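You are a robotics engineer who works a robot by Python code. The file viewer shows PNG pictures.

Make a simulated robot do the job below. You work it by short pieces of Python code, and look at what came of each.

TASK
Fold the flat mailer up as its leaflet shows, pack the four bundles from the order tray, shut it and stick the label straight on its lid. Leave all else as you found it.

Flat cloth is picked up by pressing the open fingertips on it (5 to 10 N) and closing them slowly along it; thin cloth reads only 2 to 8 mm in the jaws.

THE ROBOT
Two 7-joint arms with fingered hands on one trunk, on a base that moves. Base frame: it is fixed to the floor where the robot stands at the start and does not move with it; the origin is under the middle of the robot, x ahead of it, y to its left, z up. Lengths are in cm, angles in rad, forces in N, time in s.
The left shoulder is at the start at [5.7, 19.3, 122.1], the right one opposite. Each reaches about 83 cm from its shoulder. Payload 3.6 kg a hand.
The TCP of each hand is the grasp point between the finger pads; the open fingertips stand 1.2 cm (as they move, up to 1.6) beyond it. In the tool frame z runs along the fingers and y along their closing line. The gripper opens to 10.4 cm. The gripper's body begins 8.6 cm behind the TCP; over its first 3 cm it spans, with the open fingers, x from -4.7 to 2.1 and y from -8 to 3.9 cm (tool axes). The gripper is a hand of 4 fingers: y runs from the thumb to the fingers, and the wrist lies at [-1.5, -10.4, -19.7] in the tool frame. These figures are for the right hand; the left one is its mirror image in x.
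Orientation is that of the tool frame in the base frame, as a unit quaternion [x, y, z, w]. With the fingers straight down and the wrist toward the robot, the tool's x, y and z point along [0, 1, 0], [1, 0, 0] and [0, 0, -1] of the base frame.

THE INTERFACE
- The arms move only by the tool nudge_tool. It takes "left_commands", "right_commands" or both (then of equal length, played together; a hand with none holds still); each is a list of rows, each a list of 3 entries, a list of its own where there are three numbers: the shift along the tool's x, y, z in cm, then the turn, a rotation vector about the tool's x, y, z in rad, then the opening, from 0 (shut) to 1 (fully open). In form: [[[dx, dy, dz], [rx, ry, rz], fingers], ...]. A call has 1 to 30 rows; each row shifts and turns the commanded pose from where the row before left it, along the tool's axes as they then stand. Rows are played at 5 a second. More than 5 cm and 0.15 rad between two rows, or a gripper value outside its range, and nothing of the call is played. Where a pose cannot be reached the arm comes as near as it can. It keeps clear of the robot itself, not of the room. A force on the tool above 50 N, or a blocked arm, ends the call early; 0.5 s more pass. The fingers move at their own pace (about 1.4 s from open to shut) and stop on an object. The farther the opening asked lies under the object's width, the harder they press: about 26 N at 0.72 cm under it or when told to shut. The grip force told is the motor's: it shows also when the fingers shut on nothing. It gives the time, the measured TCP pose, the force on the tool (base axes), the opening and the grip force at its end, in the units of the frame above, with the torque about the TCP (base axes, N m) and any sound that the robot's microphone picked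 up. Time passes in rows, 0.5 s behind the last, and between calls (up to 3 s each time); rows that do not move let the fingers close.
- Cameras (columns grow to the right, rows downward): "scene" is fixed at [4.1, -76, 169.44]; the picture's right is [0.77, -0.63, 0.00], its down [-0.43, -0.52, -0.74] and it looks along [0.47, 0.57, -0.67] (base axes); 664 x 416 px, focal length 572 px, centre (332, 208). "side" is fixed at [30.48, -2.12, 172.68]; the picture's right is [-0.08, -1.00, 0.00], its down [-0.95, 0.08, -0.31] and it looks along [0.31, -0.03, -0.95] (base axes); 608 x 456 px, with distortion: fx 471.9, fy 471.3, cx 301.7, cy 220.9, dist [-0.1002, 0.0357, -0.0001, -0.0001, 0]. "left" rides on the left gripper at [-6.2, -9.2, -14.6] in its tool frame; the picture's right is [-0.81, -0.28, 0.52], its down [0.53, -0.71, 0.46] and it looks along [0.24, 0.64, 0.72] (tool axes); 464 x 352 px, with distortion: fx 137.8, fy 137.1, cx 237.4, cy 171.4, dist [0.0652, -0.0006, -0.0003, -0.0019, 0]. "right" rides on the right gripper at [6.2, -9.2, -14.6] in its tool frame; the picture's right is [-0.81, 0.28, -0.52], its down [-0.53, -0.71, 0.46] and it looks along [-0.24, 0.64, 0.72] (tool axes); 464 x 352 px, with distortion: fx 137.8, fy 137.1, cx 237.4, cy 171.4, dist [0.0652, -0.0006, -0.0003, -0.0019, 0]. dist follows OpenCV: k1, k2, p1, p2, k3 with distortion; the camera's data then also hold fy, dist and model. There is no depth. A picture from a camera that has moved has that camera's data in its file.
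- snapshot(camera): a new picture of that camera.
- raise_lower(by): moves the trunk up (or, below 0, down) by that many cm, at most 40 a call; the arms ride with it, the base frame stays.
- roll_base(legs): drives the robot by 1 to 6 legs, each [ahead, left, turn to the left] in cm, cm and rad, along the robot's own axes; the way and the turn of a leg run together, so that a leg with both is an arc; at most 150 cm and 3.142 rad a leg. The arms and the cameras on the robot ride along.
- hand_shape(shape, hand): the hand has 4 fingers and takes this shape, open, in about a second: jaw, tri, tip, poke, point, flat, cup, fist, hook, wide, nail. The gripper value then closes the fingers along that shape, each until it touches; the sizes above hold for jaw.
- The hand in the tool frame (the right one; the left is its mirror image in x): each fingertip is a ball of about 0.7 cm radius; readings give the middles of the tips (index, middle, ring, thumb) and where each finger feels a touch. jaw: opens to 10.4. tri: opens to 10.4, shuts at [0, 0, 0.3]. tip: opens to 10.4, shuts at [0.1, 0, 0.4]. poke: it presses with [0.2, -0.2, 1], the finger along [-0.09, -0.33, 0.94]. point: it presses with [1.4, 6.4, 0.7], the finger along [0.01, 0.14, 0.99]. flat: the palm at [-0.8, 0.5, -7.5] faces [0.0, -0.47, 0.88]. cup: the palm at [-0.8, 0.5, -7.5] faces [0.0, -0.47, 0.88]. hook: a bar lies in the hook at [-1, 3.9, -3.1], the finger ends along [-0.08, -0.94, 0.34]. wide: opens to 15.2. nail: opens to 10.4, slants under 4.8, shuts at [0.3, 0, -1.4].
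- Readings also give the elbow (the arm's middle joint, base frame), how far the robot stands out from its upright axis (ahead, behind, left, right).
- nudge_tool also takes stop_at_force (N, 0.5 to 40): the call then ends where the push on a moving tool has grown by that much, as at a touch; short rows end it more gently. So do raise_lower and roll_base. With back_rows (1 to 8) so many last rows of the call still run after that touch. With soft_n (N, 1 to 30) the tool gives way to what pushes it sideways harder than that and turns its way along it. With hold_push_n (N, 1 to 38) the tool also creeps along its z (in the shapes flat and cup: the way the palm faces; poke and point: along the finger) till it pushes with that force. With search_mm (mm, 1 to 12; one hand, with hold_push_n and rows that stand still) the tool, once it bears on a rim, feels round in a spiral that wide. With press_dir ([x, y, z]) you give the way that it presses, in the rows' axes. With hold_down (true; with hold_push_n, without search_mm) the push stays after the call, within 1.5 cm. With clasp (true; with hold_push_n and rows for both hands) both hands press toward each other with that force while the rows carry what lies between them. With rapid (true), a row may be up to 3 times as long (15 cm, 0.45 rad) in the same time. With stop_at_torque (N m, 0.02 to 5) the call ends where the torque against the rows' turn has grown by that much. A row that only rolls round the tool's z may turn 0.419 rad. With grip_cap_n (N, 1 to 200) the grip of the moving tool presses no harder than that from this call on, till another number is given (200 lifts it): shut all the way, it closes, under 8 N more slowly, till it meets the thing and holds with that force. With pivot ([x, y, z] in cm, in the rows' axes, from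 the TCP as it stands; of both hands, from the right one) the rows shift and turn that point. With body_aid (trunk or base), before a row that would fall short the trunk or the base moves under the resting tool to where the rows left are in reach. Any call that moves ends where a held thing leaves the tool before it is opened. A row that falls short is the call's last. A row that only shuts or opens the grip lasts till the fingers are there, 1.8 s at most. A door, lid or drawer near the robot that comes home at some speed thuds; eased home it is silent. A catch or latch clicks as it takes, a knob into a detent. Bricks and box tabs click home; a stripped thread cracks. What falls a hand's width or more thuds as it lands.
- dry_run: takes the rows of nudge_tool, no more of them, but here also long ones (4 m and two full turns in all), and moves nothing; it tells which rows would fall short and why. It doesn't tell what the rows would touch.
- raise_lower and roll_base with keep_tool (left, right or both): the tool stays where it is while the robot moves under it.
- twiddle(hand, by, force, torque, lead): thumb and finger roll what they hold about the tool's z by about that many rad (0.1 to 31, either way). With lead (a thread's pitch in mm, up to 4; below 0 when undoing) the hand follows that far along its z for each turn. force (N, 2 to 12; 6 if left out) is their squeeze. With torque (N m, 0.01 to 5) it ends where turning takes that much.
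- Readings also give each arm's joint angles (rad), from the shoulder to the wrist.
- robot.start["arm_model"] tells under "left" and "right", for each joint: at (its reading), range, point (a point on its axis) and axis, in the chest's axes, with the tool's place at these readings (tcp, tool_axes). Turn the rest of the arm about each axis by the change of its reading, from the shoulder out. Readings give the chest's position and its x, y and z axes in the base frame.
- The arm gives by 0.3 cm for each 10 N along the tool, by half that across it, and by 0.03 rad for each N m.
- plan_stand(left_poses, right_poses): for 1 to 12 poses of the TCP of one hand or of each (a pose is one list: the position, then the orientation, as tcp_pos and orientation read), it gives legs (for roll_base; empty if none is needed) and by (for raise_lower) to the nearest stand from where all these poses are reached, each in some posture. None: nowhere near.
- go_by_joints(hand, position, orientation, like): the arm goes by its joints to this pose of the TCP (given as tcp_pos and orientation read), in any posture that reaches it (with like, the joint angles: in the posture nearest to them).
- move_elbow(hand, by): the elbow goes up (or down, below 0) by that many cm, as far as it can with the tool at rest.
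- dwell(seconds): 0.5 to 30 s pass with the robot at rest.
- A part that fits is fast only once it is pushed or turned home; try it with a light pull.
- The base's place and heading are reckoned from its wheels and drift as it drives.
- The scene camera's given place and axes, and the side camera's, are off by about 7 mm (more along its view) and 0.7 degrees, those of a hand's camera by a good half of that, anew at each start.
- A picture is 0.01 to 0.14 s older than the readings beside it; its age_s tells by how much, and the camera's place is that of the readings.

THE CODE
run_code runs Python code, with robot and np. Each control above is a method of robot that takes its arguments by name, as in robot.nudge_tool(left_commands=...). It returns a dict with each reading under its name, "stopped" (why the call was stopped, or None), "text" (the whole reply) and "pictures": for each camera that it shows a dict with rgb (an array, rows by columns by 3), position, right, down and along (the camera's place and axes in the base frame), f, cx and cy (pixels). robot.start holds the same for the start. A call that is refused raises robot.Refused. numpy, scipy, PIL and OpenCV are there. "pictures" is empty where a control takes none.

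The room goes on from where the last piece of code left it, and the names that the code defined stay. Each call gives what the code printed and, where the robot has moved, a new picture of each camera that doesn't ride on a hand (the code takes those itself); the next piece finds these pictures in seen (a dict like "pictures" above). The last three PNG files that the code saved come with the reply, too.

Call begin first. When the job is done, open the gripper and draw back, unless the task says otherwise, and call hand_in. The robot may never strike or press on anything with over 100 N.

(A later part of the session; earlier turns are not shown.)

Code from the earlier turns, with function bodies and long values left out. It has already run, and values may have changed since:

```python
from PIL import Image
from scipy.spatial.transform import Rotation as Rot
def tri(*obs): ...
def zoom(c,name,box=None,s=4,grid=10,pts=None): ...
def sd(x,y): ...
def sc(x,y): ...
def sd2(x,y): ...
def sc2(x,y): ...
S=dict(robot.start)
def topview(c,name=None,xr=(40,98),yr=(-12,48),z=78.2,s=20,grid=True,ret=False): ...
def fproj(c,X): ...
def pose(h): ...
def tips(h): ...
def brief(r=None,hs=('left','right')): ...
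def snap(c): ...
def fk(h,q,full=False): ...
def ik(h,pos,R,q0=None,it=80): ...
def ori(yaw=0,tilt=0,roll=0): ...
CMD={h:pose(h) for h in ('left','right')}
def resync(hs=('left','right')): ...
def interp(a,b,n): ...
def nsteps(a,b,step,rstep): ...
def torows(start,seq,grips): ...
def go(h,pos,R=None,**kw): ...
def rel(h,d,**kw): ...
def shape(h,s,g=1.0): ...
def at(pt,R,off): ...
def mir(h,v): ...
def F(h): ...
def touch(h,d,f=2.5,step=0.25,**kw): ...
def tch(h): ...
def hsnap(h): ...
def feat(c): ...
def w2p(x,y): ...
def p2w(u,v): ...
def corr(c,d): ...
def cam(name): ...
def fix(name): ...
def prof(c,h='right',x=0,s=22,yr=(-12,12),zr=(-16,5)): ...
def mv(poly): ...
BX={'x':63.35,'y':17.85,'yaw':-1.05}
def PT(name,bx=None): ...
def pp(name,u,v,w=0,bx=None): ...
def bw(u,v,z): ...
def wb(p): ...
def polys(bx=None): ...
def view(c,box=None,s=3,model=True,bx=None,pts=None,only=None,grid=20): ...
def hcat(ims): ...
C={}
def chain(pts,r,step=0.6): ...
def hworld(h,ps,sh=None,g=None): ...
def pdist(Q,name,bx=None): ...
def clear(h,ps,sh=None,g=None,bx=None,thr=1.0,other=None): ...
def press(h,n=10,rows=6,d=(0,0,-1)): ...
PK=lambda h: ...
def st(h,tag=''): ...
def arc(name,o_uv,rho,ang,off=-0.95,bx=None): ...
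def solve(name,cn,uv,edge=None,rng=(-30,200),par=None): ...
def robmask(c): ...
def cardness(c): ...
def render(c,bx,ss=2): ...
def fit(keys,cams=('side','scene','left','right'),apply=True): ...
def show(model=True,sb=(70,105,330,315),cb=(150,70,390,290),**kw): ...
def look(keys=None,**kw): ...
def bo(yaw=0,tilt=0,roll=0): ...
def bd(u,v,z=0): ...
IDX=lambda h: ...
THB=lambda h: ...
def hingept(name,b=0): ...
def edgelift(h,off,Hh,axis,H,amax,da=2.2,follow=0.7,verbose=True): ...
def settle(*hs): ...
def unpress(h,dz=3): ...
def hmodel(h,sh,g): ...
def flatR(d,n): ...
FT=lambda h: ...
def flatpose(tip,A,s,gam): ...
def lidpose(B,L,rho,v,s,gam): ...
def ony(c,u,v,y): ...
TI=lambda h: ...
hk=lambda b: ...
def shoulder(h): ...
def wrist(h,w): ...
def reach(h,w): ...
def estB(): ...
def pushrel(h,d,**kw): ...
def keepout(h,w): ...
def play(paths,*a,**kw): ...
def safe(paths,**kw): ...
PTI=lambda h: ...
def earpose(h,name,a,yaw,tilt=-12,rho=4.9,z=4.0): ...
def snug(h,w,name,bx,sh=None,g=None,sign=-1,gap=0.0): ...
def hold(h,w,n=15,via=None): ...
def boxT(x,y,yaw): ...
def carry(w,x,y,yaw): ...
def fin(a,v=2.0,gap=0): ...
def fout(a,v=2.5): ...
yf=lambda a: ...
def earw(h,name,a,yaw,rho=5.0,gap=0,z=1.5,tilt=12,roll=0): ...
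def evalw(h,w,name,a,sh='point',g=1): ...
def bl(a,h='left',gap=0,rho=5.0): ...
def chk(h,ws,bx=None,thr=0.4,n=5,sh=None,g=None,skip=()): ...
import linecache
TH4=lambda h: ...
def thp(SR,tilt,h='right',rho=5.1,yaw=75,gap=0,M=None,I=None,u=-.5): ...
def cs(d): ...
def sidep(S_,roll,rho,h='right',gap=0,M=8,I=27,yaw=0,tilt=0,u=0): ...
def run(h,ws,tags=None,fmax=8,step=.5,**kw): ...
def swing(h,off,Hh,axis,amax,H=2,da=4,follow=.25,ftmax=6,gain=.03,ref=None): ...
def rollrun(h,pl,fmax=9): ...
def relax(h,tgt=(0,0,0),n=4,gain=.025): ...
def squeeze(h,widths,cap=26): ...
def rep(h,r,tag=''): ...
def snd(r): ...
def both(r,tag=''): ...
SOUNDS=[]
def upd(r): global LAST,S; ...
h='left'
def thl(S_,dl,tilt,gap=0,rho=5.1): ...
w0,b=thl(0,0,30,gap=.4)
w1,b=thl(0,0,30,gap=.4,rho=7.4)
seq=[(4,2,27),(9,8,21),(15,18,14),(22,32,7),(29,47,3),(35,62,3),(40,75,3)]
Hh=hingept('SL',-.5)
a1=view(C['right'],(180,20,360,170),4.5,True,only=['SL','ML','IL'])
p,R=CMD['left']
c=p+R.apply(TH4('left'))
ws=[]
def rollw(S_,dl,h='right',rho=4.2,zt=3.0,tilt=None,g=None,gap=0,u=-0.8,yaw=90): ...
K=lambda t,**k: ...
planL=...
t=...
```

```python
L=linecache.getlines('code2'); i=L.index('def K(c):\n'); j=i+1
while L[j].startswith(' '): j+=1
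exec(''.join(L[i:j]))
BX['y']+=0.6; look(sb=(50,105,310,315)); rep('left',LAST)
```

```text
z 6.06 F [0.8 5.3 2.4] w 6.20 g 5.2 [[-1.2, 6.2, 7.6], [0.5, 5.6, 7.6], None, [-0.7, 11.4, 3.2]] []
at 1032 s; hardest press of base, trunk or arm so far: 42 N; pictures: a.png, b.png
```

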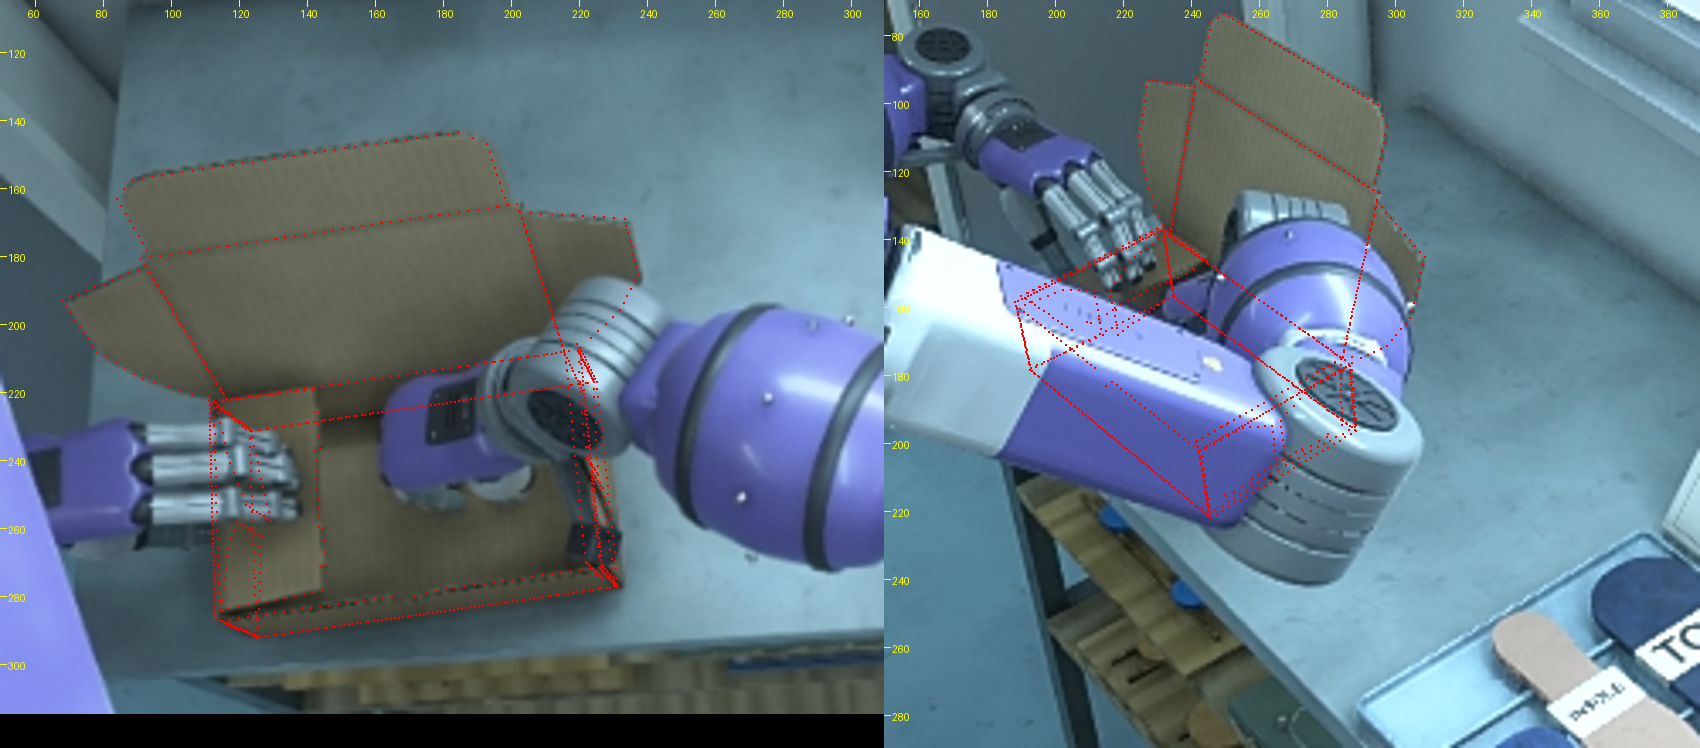

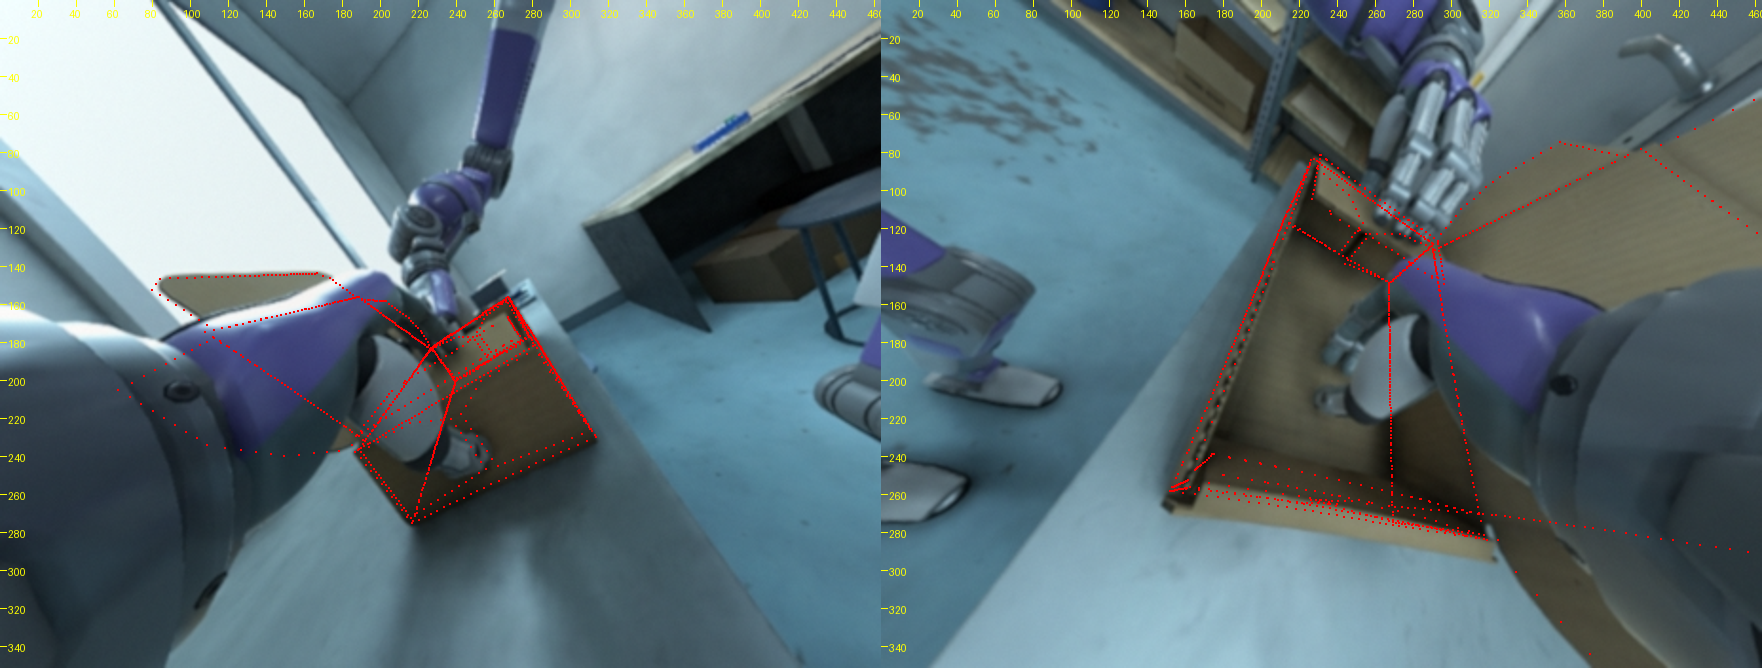

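```python
h='left'
pl=[(89,100,dict(rho=4.4)),(89,112,dict(rho=4.5)),(89,124,dict(rho=4.6)),(89,136,dict(rho=4.6)),(89,148,dict(rho=4.6,zt=2.7)),(89.5,160,dict(rho=4.6,zt=2.3))]
if rollrun('left',pl):
    R=bo(-90,0)
    for wd,v in ((2.0,10.45),(1.4,10.7),(.9,10.9),(.2,10.95)):
        r=play({h:[(bw(-0.8,v,2.3),R)]},grip=wd/10.4,step=.15,rstep=.04,hold=2,quiet=True,grip_cap_n=14); rep(h,r,wd)
        if r.get('bad') or np.linalg.norm(F(h))>10: break
BX.update(SL=90,ML=90,IL=90)
for n in ('side','left','right'): C[n]=cam(n)
Image.fromarray(hcat([view(C['right'],(190,60,310,170),7,True,only=['IL','base','F']),view(C['left'],(160,120,300,240),6.4,True,only=['IL','ML','SL','F'])])).save('a.png')
```

```text
89 100 F [0.  0.1 1.3] w 5.50/5.89 g 3.2 [[-1.3, 6.7, 6.7], [0.5, 6.1, 6.6], None, [-0.7, 11.5, 3.2]] []
89 112 F [0.  0.3 3.3] w 5.40/5.43 g 0.1 [[-1.3, 6.4, 5.7], [0.6, 6.2, 5.6], [2.3, 6.7, 5.7], None] []
89 124 F [-0.9  0.7  0.5] w 4.36/4.89 g 1.7 [[-1.2, 6.9, 4.7], [0.6, 6.8, 4.6], None, [-0.7, 11.6, 3.2]] []
89 136 F [ 0.7 -0.9  1.5] w 4.27/4.23 g 0.2 [[-1.2, 7.1, 3.9], [0.3, 7.0, 3.8], None, None] []
89 148 F [ 1.4 -0.2  1.7] w 3.63/3.54 g 7.3 [[-1.4, 7.8, 3.3], None, None, [-0.8, 11.5, 3.1]] []
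89.5 160 F [-0.3  5.7  5.1] w 2.50/2.77 g 6.1 [[-1.3, 9.4, 2.9], None, None, [-0.8, 11.4, 3.0]] []
2.0 z 2.27 F [ 0.3  2.8 -0.7] w 2.16 g 8.8 [[-1.2, 9.8, 1.9], None, None, [-0.8, 11.5, 2.1]] []
1.4 z 2.25 F [0.7 3.2 0. ] w 1.65 g 8.7 [[-1.4, 10.3, 1.9], [0.4, 10.1, 2.0], None, [-0.7, 11.4, 2.1]] []
0.9 z 2.30 F [0.2 2.7 0.5] w 1.29 g 13.9 [[-1.3, 10.5, 2.1], [0.4, 10.6, 2.1], None, [-0.8, 11.5, 2.1]] []
0.2 z 2.33 F [ 0.9  3.3 -0.3] w 1.14 g 14.6 [[-1.3, 10.6, 2.1], [0.4, 10.5, 2.2], None, [-0.7, 11.5, 2.1]] []
at 1044 s; hardest press of base, trunk or arm so far: 42 N; pictures: scene, side, a.png
```

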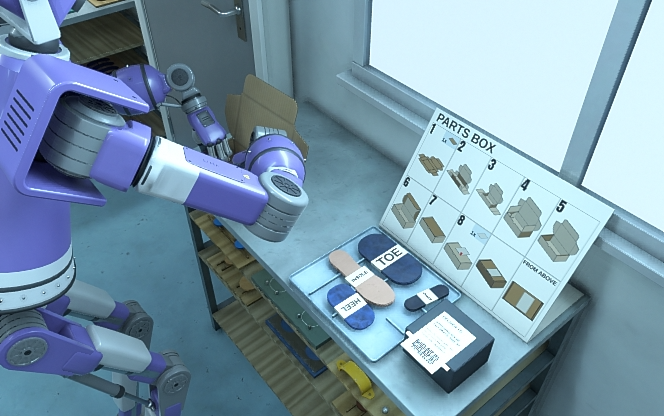

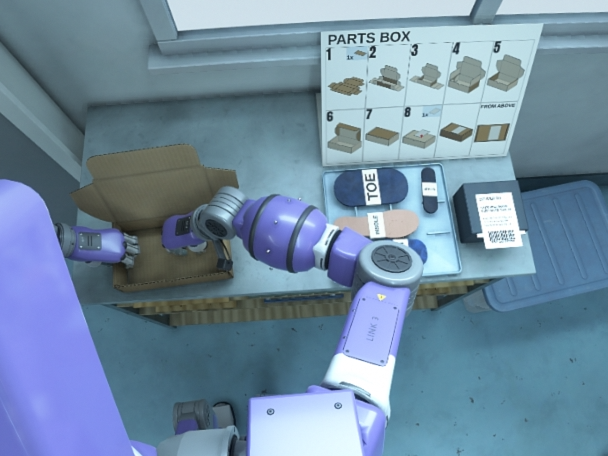

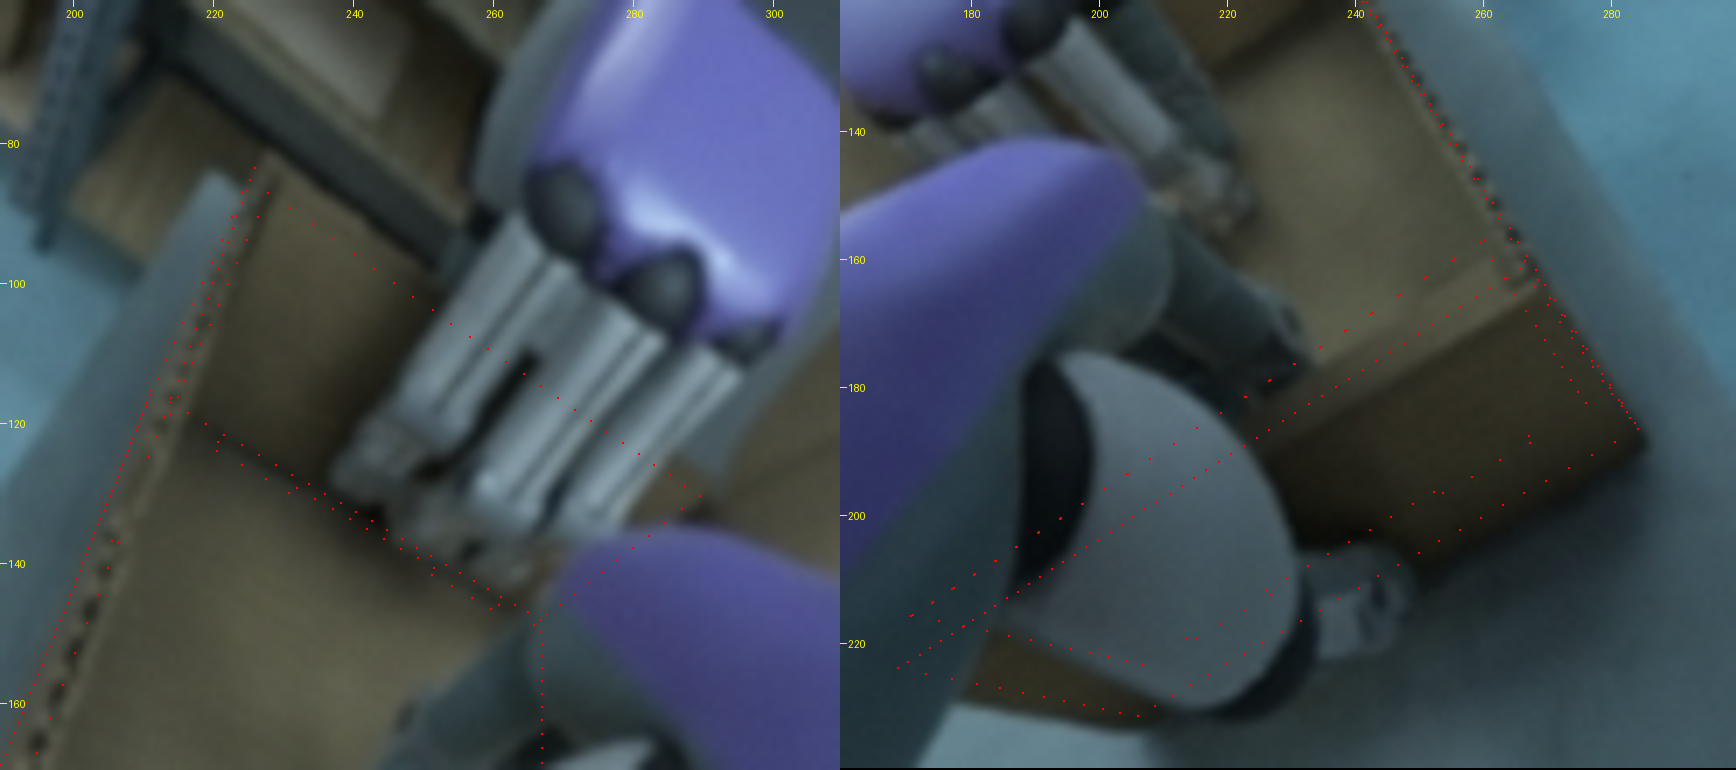

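```python
R=bo(-90,0)
r=play({h:[(bw(-0.8,10.7,2.3),R)]},grip=2.0/10.4,step=.3,hold=2,quiet=True)
r=play({h:[(bw(0.5,10.6,2.3),R)]},step=.3,quiet=True); rep(h,r)
r=play({h:[(bw(0.5,11.05,2.3),R)]},grip=0,step=.2,hold=4,quiet=True,grip_cap_n=14); rep(h,r)
relax('left',(0,0,1)); rep(h,LAST)
unpress('right',2); settle('right')
safe({'right':[(bw(-1,-4,12),bo(75,5))]}); shape('right','point')
for n in ('side','scene','left','right'): C[n]=cam(n)
fit(['x','y','yaw','Lid'],cams=('side','scene')); rep(h,LAST)
for yaw in (50,60,70):
    wr=at(bw(-4.3,10.7,7.9),bo(yaw,15),PTI('right')); print(yaw,cs(clear('right',wr,thr=1.0,other=True)),play({'right':[(wr[0]+[0,-3,3],wr[1]),(wr[0]+[0,0,1],wr[1]),(wr[0]+[0,0,-1.5],wr[1])]},dry=True)[:150])
show(sb=(50,105,310,315))
```

```text
z 2.30 F [-1.   1.7 -0.7] w 2.02 g 0.0 [[-0.2, 9.7, 1.9], None, None, [0.3, 11.5, 2.1]] []
 z 2.28 F [-0.7  1.6 -0.3] w 1.28 g 13.3 [[0.0, 10.5, 2.0], [1.6, 10.4, 2.0], [3.2, 10.5, 2.3], [0.5, 11.4, 2.2]] []
  relax [-0.8  1.9 -0.5] 1.28 []
  relax [-1.4 -1.5  1.8] 1.28 []
  relax [1.8 1.2 2.8] 1.28 []
  relax [1.9 0.1 2. ] 1.28 []
 z 2.26 F [1.9 0.1 2. ] w 1.28 g 13.7 [[-0.1, 10.4, 2.0], [1.6, 10.5, 2.0], [3.3, 10.6, 2.2], [0.5, 11.4, 2.1]] []
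fit {'x': 57.37, 'y': 22.5, 'yaw': 5.3, 'Lid': -19.82} +- [0.06 0.11 0.44 0.38]
 z 2.14 F [ 0.  -0.5  1. ] w 1.25 g 13.7 [[-0.2, 10.6, 1.8], [1.4, 10.6, 1.9], [3.2, 10.6, 2.2], [0.4, 11.5, 2.0]] []
50 {'FL-index': 1.0, 'SL-index': 0.6, 'ML-index': 0.6, 'IL-index': 0.6, 'HH mid/index': 2.6} every row is in reach
right fingertips at the last pose, as now bent (base frame): [[52.2, 33.1, 82.5], [49.3, 24.7, 85.5], [50.5, 23.5, 85.9], [49.7,
60 {'FL-index': 1.0, 'SL-index': 0.6, 'ML-index': 0.6, 'IL-index': 0.6, 'HH mid/index': 1.7} every row is in reach
right fingertips at the last pose, as now bent (base frame): [[52.2, 33.1, 82.5], [50.8, 24.4, 85.5], [52.1, 23.4, 85.9], [50.1,
70 {'FL-index': 1.0, 'SL-index': 0.6, 'ML-index': 0.6, 'IL-index': 0.6, 'HH mid/index': 0.9} every row is in reach
right fingertips at the last pose, as now bent (base frame): [[52.1, 33.1, 82.6], [52.2, 24.2, 85.5], [53.7, 23.5, 85.9], [50.7,
at 1054 s; hardest press of base, trunk or arm so far: 42 N; pictures: scene, side, a.png, b.png
```

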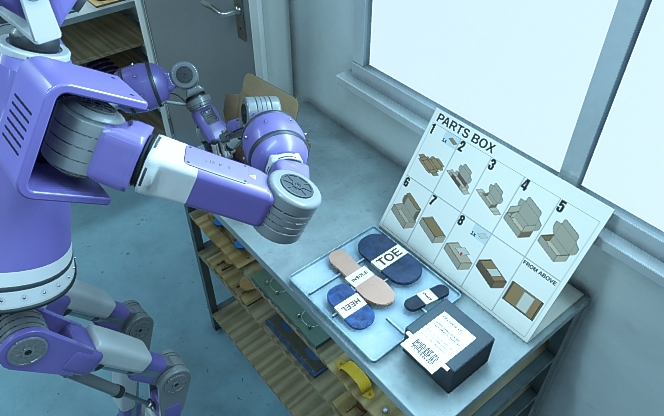

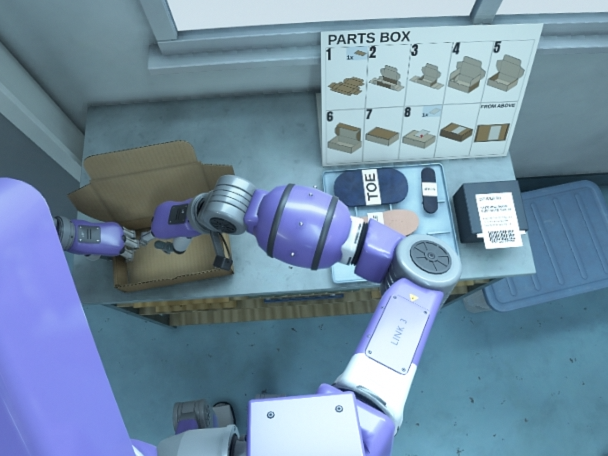

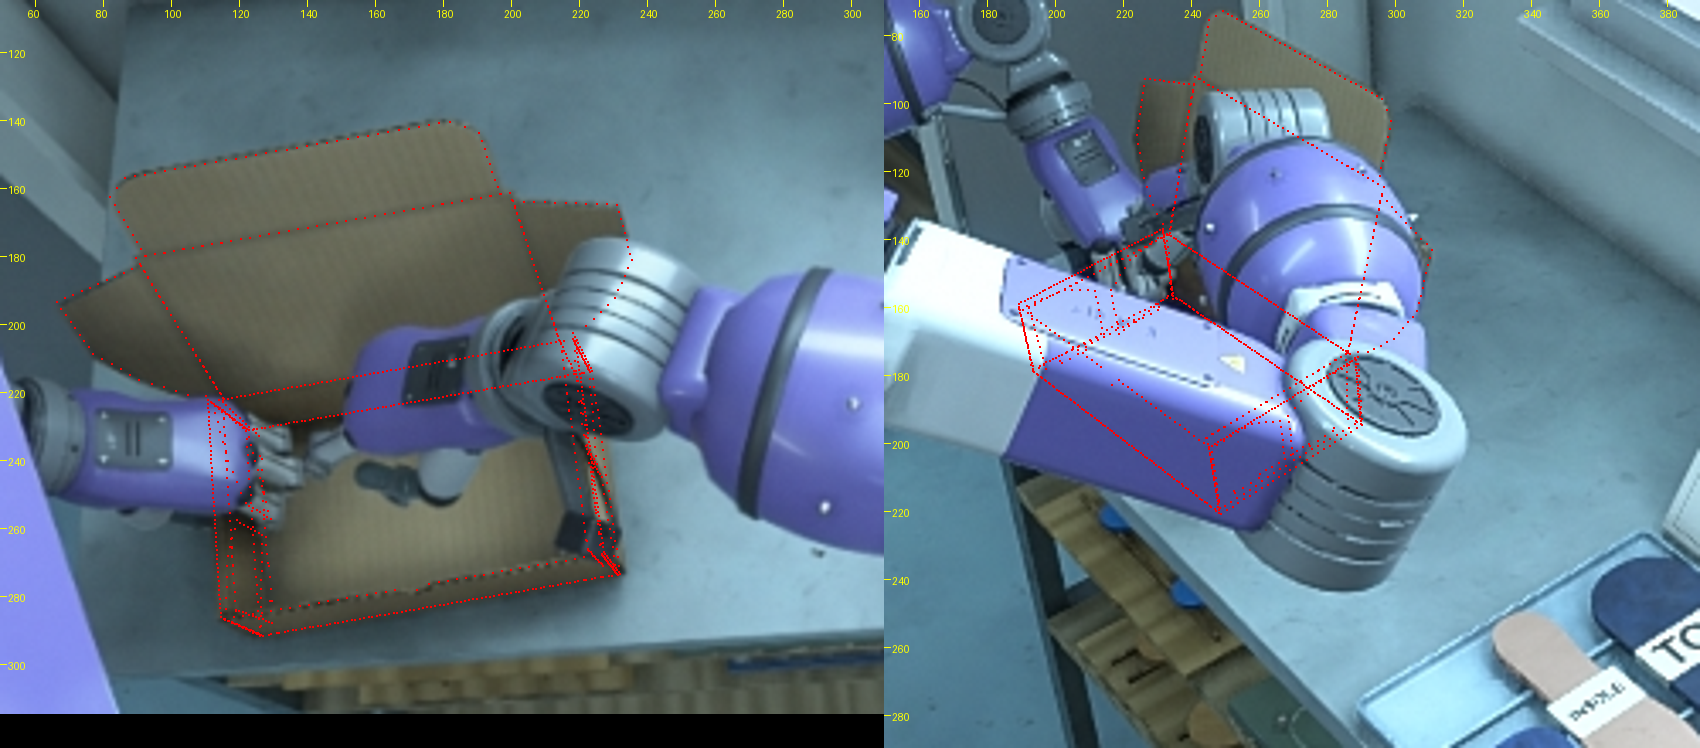

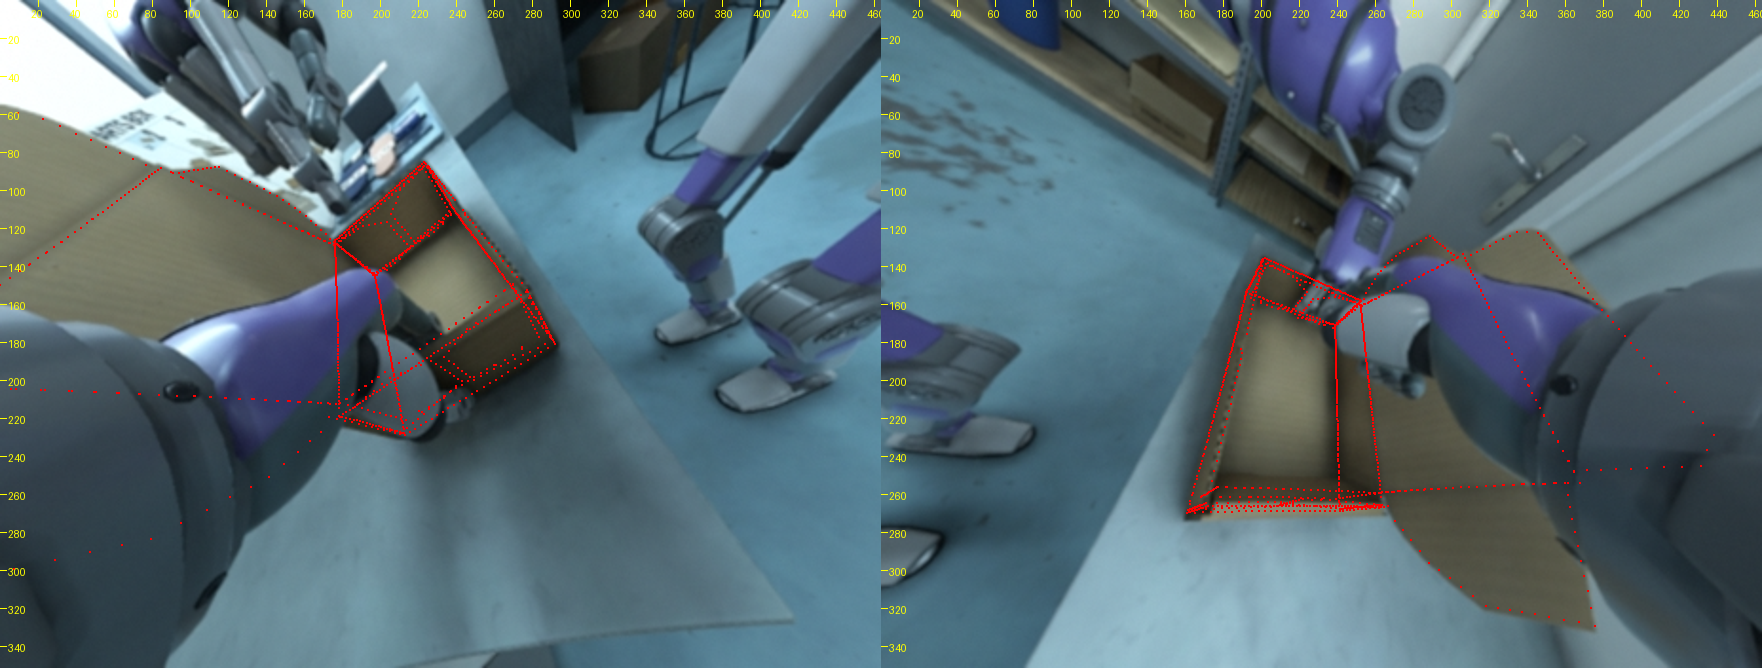

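```python
def both(r,tag='',p='right'):
    o='left' if p=='right' else 'right'
    print(tag,'tip',np.round(wb(tips(p)[0]),2),'F',F(p),[np.round(wb(a),2).tolist() for a in (tch(p) or []) if a is not None],'| pinch',F(o),S[o+'_gripper_width'],S[o+'_grasp_force'],[np.round(wb(a)[1:],1).tolist() for a in (tch(o) or []) if a is not None],snd(r))
wr=at(bw(-4.3,10.55,8.0),bo(50,12),PTI('right'))
ws=[(wr[0]+[-1,-3,3],wr[1]),(wr[0]+[0,0,1],wr[1]),wr]; print(chk('right',ws,thr=.5))
safe({'right':ws},step=1.5); settle('right')
r=upd(robot.nudge_tool(left_commands=[[[0,0,0],[0,0,0],0]]*4,grip_cap_n=4)); both(r,'cap4')
for i in range(14):
    f=F('right'); r=pushrel('right',np.array([np.clip(f[0]*.02,-.06,.06),np.clip(f[1]*.02,-.06,.06),-.2])); both(r,i)
    if SOUNDS or r['stopped'] or np.linalg.norm(F('right'))>17: break
for n in ('side','left','right'): C[n]=cam(n)
Image.fromarray(hcat([view(C['right'],(150,100,320,240),5.5,False),view(C['left'],(160,110,300,250),5.4,True,only=['IL','ML','SL','F'])])).save('a.png')
```

```text
{}
cap4 tip [-4.29 10.71  7.91] F [ 0.4 -0.2 -0.5] [] | pinch [-1.3 -0.8  1.7] 1.02 4.6 [[10.5, 1.8], [10.6, 1.9], [10.5, 2.1], [11.6, 1.9]] []
0 tip [-4.36 10.63  7.72] F [-0.3 -0.1  0.6] [] | pinch [-0.9 -0.9  2.6] 1.02 4.0 [[10.6, 1.7], [10.6, 1.8], [10.6, 2.2], [11.5, 1.9]] []
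1 tip [-4.31 10.72  7.5 ] F [ 0.   0.1 -0.5] [] | pinch [-0.5 -1.4  2.2] 1.02 4.2 [[10.6, 1.7], [10.6, 1.8], [10.6, 2.1], [11.5, 1.9]] []
2 tip [-4.24 10.68  7.42] F [-0.1 -0.7  0.6] [[-4.28, 10.84, 6.79]] | pinch [-1.2 -0.4  2.2] 1.02 4.3 [[10.5, 1.7], [10.6, 1.9], [10.6, 2.2], [11.6, 1.9]] []
3 tip [-4.25 10.65  7.27] F [ 0.4 -0.7  1.9] [[-4.27, 10.74, 6.71]] | pinch [-0.7 -0.2  3.2] 1.02 3.8 [[10.5, 1.7], [10.6, 1.8], [10.5, 2.1], [11.5, 1.9]] []
4 tip [-4.25 10.66  7.25] F [-0.2 -1.   4.1] [[-4.24, 10.78, 6.74]] | pinch [ 0.6 -1.3  2.7] 1.05 4.2 [[10.5, 1.8], [10.6, 1.9], [10.6, 2.0], [11.5, 2.0]] []
5 tip [-4.32 10.61  7.24] F [-0.9 -1.9  7.1] [[-4.32, 11.03, 6.92]] | pinch [0.  0.1 2.4] 1.06 4.1 [[10.6, 1.8], [10.6, 1.8], [10.7, 2.0], [11.5, 1.9]] []
6 tip [-4.29 10.63  7.1 ] F [-0.6 -2.6  8.2] [[-4.14, 10.96, 6.88]] | pinch [-0.4  0.7  1.6] 1.06 3.6 [[10.6, 1.7], [10.7, 1.9], [10.6, 2.0], [11.5, 2.0]] []
7 tip [-4.37 10.8   7.07] F [-1.7 -1.1 10.9] [[-4.01, 11.18, 6.76]] | pinch [0.3 0.9 2.1] 1.05 5.0 [[10.7, 1.8], [10.8, 1.9], [10.7, 2.0], [11.7, 1.9]] []
8 tip [-4.4  10.67  7.04] F [-1.  -1.9 12.6] [[-4.0, 10.96, 6.77]] | pinch [ 0.5 -0.1  0.6] 1.05 3.9 [[10.7, 1.7], [10.6, 1.8], [10.6, 2.1], [11.6, 2.0]] []
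9 tip [-4.25 10.57  7.12] F [-0.1 -1.9 14.6] [[-3.86, 10.92, 6.88]] | pinch [1.3 0.9 1.2] 1.05 3.9 [[10.6, 1.7], [10.6, 1.9], [10.7, 2.0], [11.6, 1.9]] []
10 tip [-4.13 10.6   7.2 ] F [-0.3 -1.9 17.8] [[-3.74, 10.95, 6.95]] | pinch [0.8 1.6 1.1] 1.04 3.7 [[10.6, 1.7], [10.8, 1.8], [10.7, 2.0], [11.7, 2.0]] []
at 1065 s; hardest press of base, trunk or arm so far: 42 N; pictures: scene, side, a.png
```

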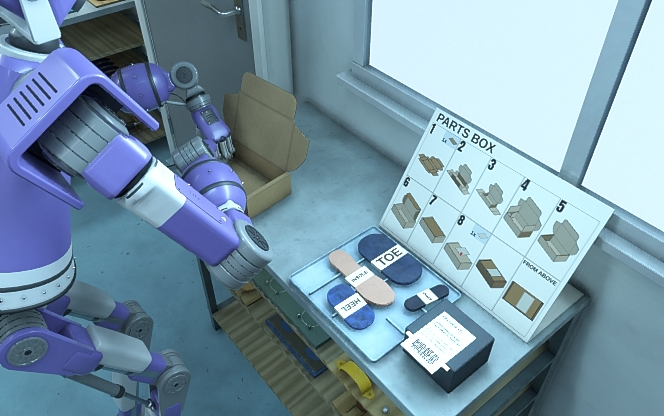

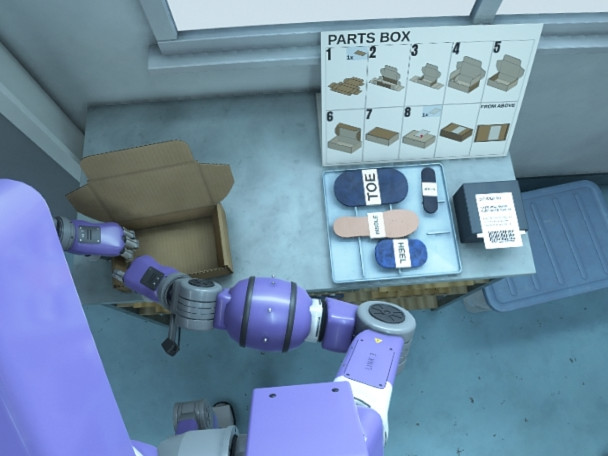

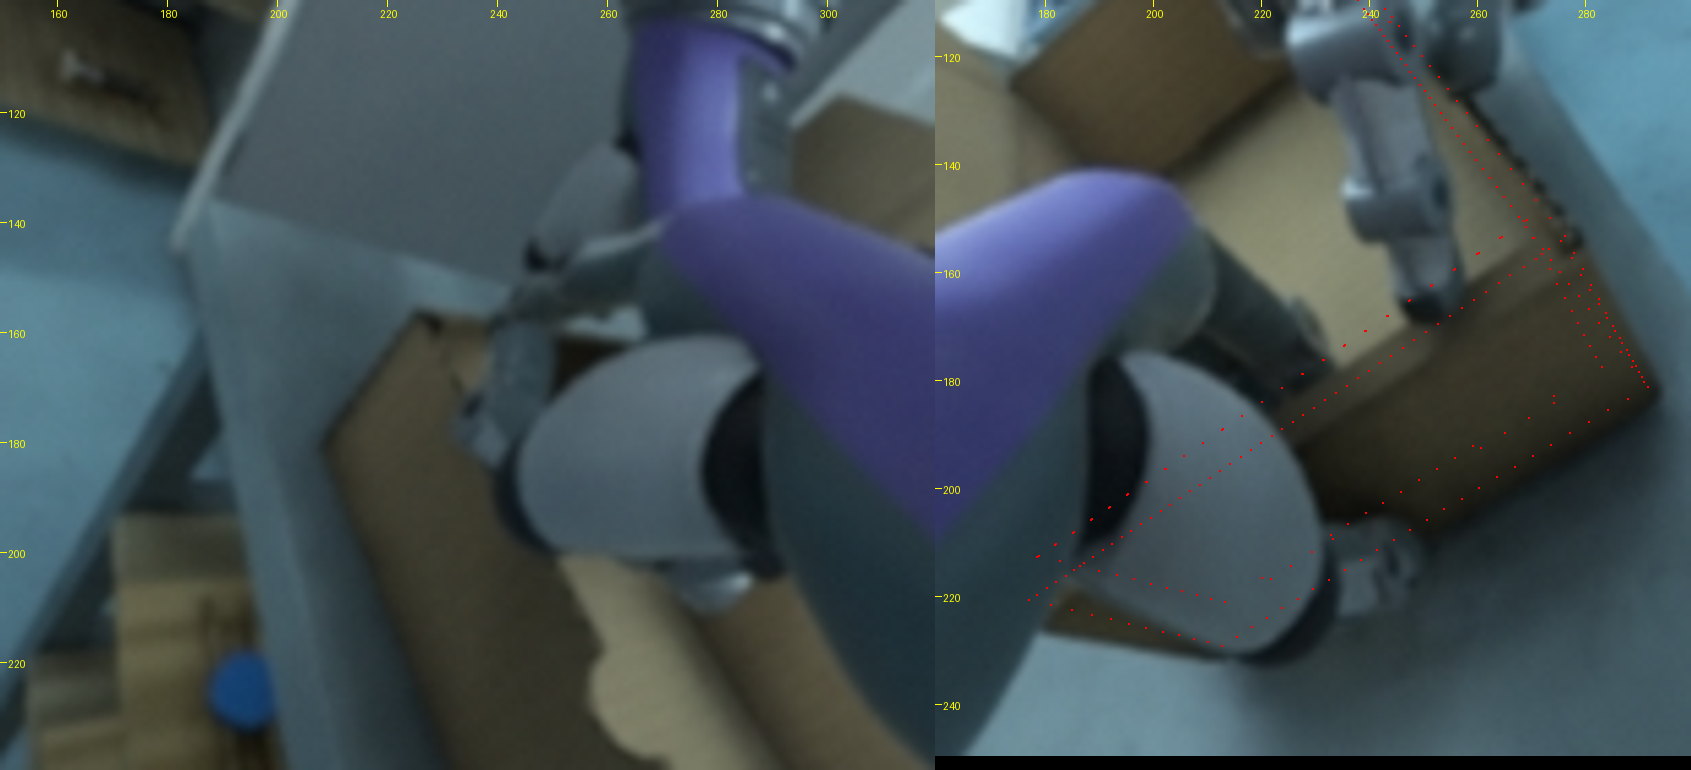

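```python
for cap in (16,1.5,8):
    r=upd(robot.nudge_tool(left_commands=[[[0,0,0],[0,0,0],0]]*5,grip_cap_n=cap)); both(r,'cap%g'%cap)
for i in range(5):
    r=pushrel('right',np.array([0,0,.5]),step=.25); both(r,'up')
resync(['right']); rel('right',[-1,-3,3],quiet=True)
for wd in (1.5,2.2,3.0):
    r=play({'left':[CMD['left']]},grip=wd/10.4,hold=3,quiet=True,grip_cap_n=14); rep('left',r,wd)
for n in ('side','left','right'): C[n]=cam(n)
Image.fromarray(hcat([view(C['right'],(150,100,320,240),5.5,False),view(C['left'],(160,110,300,250),5.4,True,only=['IL','ML','SL','F'])])).save('a.png')
```

```text
cap16 tip [-4.22 10.44  7.1 ] F [ 1.3 -1.5 18.1] [[-3.65, 10.79, 6.7]] | pinch [0.5 0.9 0.4] 0.83 15.9 [[10.6, 1.8], [10.6, 1.9], [10.6, 2.1], [11.5, 2.0]] []
cap1.5 tip [-4.19 10.44  7.09] F [ 1.1 -1.1 18.8] [[-3.74, 10.81, 6.72]] | pinch [ 0.1 -0.8  0.8] 0.85 1.5 [[10.7, 1.8], [10.7, 2.1], [11.6, 2.0]] []
cap8 tip [-4.16 10.43  7.09] F [ 1.6 -2.5 17.8] [[-3.7, 10.79, 6.82]] | pinch [ 0.5  0.7 -1. ] 0.79 8.3 [[10.7, 2.0], [10.7, 2.0], [10.6, 2.2], [11.6, 1.9]] []
up tip [-4.22 10.35  7.08] F [ 2.7  1.3 14.1] [[-3.79, 10.69, 6.83]] | pinch [ 0.  -0.5  0.3] 0.8 7.6 [[10.7, 2.0], [10.7, 2.0], [10.6, 2.2], [11.7, 1.9]] []
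up tip [-4.47 10.36  7.23] F [3.1 2.8 9. ] [[-4.04, 10.86, 6.92]] | pinch [-1.5 -0.4 -0.2] 0.8 8.4 [[10.6, 1.9], [10.6, 1.9], [10.7, 2.2], [11.6, 2.0]] []
up tip [-4.93  9.66  6.72] F [-0.5 -1.1  0.1] [] | pinch [ 0.4  0.1 -0.1] 0.8 8.3 [[10.6, 1.8], [10.6, 1.9], [10.7, 2.0], [11.5, 1.9]] []
up tip [-4.38 10.39  7.65] F [0.2 0.1 0. ] [] | pinch [-0.3  0.7  0.6] 0.83 8.7 [[10.7, 1.8], [10.6, 1.8], [10.6, 2.2], [11.6, 1.9]] []
up tip [-4.47 10.35  8.09] F [-0.6 -0.3  0.2] [] | pinch [1.1 0.6 1.3] 0.83 8.3 [[10.7, 1.9], [10.7, 1.9], [10.7, 2.3], [11.5, 1.9]] []
1.5 z 2.20 F [ 0.  -0.3 -0.4] w 1.38 g 0.0 [None, [1.4, 10.4, 1.9], None, [0.4, 11.8, 1.9]] []
2.2 z 2.34 F [ 0.2 -0.2  0.1] w 2.42 g 0.0 [] []
3.0 z 2.33 F [-0.3 -0.2  0.5] w 3.17 g 0.0 [] []
at 1079 s; hardest press of base, trunk or arm so far: 42 N; pictures: scene, side, a.png
```

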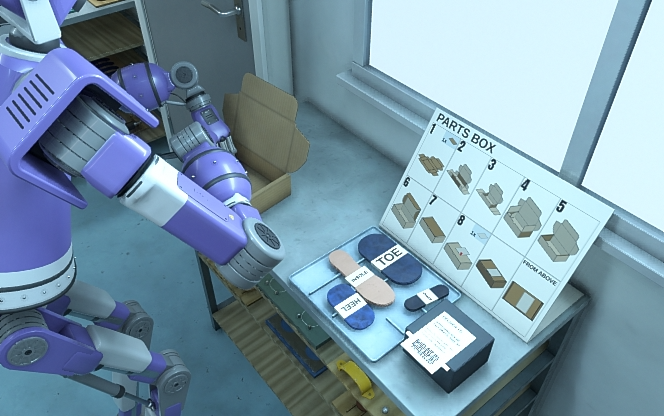

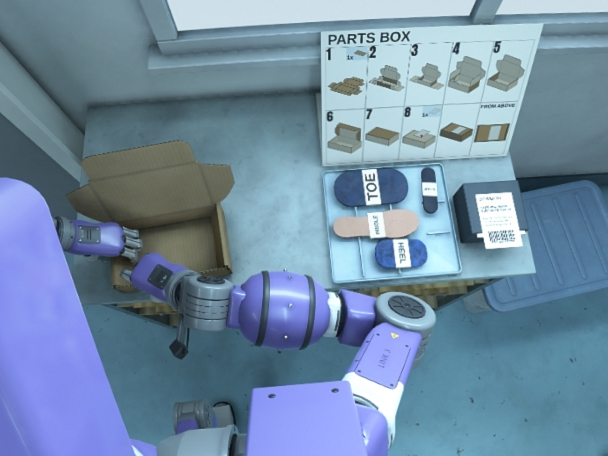

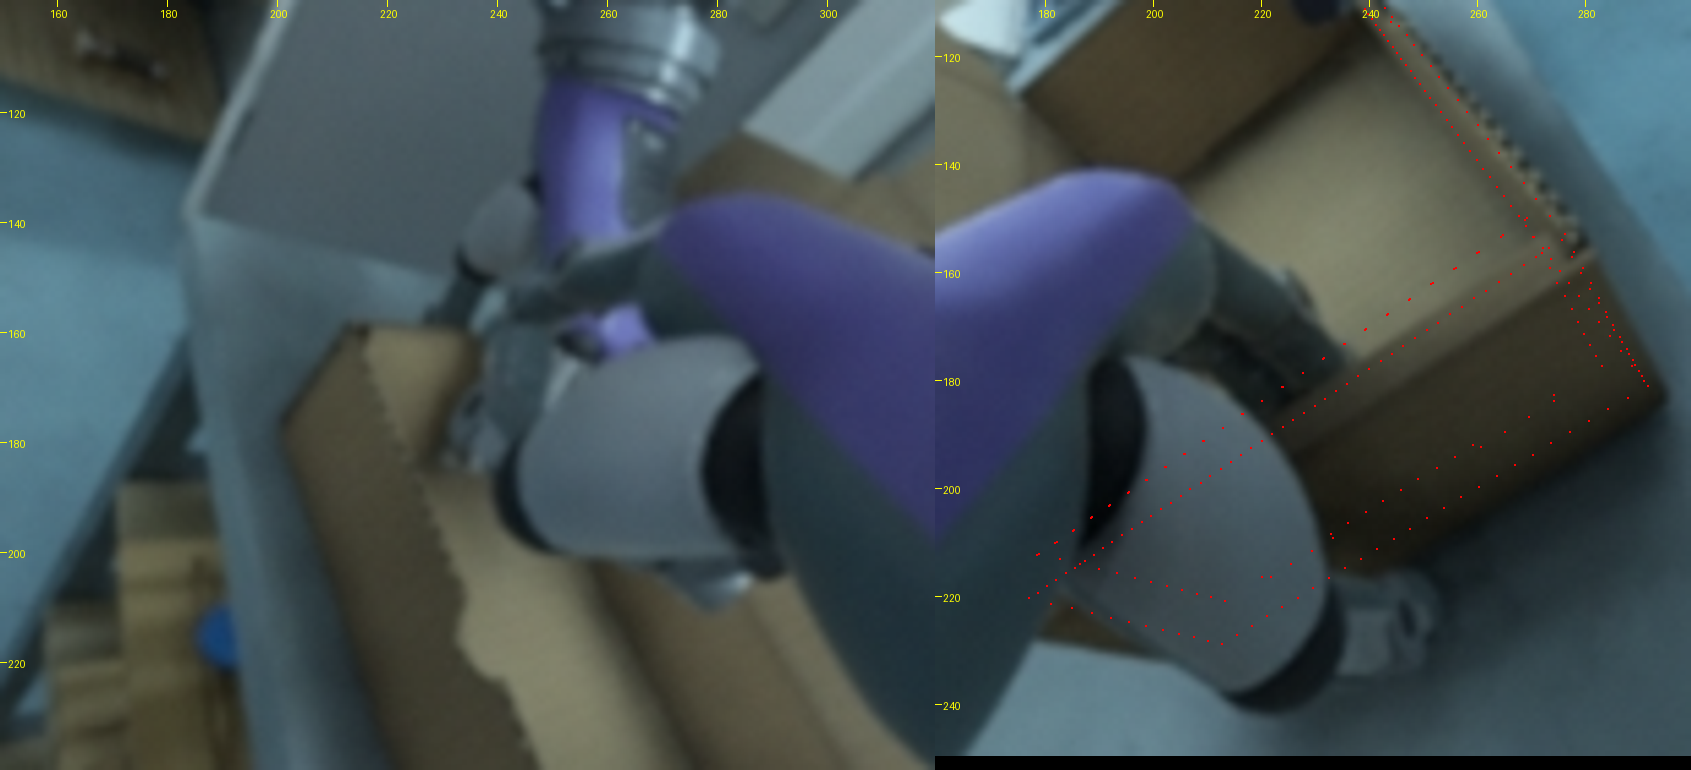

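```python
safe({'right':[(bw(-3,-12,13),bo(60,15))]},step=2)
safe({'left':[(CMD['left'][0]+[0,0,8],CMD['left'][1]),(np.array([46,54,92.]),ori(-55,15))]},step=1.5)
for n in ('side','scene','left','right'): C[n]=cam(n)
fit(['x','y','yaw','Lid'],cams=('side','scene','left'))
CAMO=lambda h: mir(h,[6.2,-9.2,-14.6])
for yaw,tilt,cz,cv in ((70,35,13,2),(70,30,13,3),(60,35,12.5,3),(75,25,14,3)):
    w=at(bw(-3.5,cv,cz),bo(yaw,tilt),CAMO('right')); print(yaw,tilt,wb(w[0]),cs(clear('right',w,thr=1.5,other=True)),reach('right',w))
```

```text
fit {'x': 57.37, 'y': 22.98, 'yaw': 5.42, 'Lid': -19.82} +- [0.05 0.07 0.32 0.36]
70 35 [ 7.77 14.83  6.32] {'Lid-palm': -1.2, 'Lid-mid': 0.1, 'Lid-thumb': 0.9, 'Lid-wrist': 0.9, 'WL-palm': -1.3, 'WL-mid': -1.1, 'WL-thumb': 0.9, 'WL-index': 0.8, 'HH index/mid': 16.4} 54.0
70 30 [ 7.55 15.23  4.96] {'Lid-palm': -1.5, 'Lid-mid': 0.6, 'Lid-thumb': 0.8, 'Lid-wrist': 0.8, 'WL-palm': -1.5, 'WL-mid': -1.0, 'WL-thumb': 0.7, 'WL-index': 0.7, 'HH index/mid': 16.6} 54.3
60 35 [ 9.82 13.68  5.82] {'Lid-mid': 0.4, 'Lid-thumb': -0.4, 'Lid-wrist': 0.8, 'Lid-palm': -2.0, 'Lid-index': 1.4, 'WL-palm': -1.2, 'WL-mid': -0.4, 'WL-thumb': -1.0, 'WL-index': -1.0, 'HH index/mid': 19.3} 53.4
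75 25 [ 6.24 15.41  4.66] {'Lid-palm': -0.8, 'Lid-mid': 0.8, 'Lid-wrist': 1.0, 'WL-palm': -1.1, 'WL-mid': -0.7, 'WL-thumb': 1.5, 'HH index/mid': 15.5} 54.4
at 1085 s; hardest press of base, trunk or arm so far: 42 N; pictures: scene, side
```

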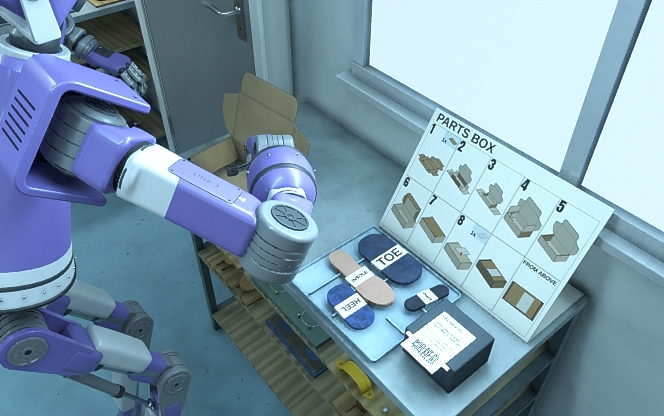

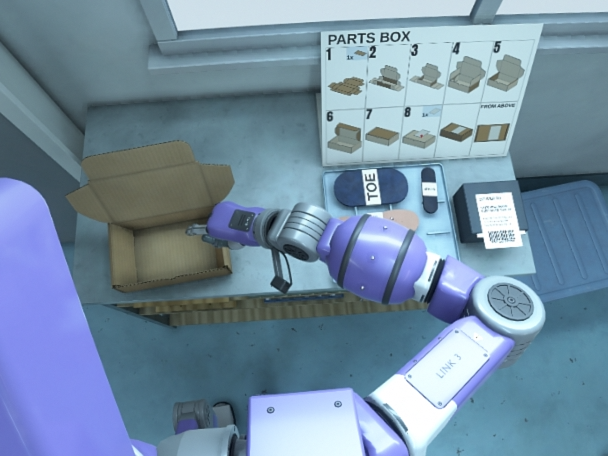

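```python
w=at(bw(-5,1.5,13.5),bo(86,30),CAMO('right')); ws=[(w[0]+[0,-4,8],w[1]),(w[0]+[0,0,6],w[1]),w]
c=chk('right',ws,thr=1.2); print(wb(w[0]),c,reach('right',w))
if all(v[0]>.5 for v in c.values()):
    safe({'right':ws},step=2); 
    ims=[cam('right') for i in range(3)]; c=dict(ims[0]); c['rgb']=np.mean([np.asarray(x['rgb'],float) for x in ims],0).astype(np.uint8); C['right']=c
    uv=fproj(c,[bw(-6.5,10.5,0.3),bw(6.5,10.5,.3)]); print(uv)
    def boost(c,gain=2.2):
        c=dict(c); c['rgb']=np.clip(np.asarray(c['rgb'],float)*gain,0,255).astype(np.uint8); return c
    x0,y0=(uv.min(0)-[15,45]).astype(int); x1,y1=(uv.max(0)+[15,15]).astype(int)
    Image.fromarray(view(boost(c),(x0,y0,x1,y1),9,False,pts=[bw(u,v,.3) for u in (-4.9,-2.1,2.1,4.9) for v in (10.37,)])).save('a.png')
```

```text
[ 2.25 16.3   5.46] {} 54.1
[[121.19 234.04]
 [244.28 274.13]]
at 1090 s; hardest press of base, trunk or arm so far: 42 N; pictures: scene, side, a.png
```

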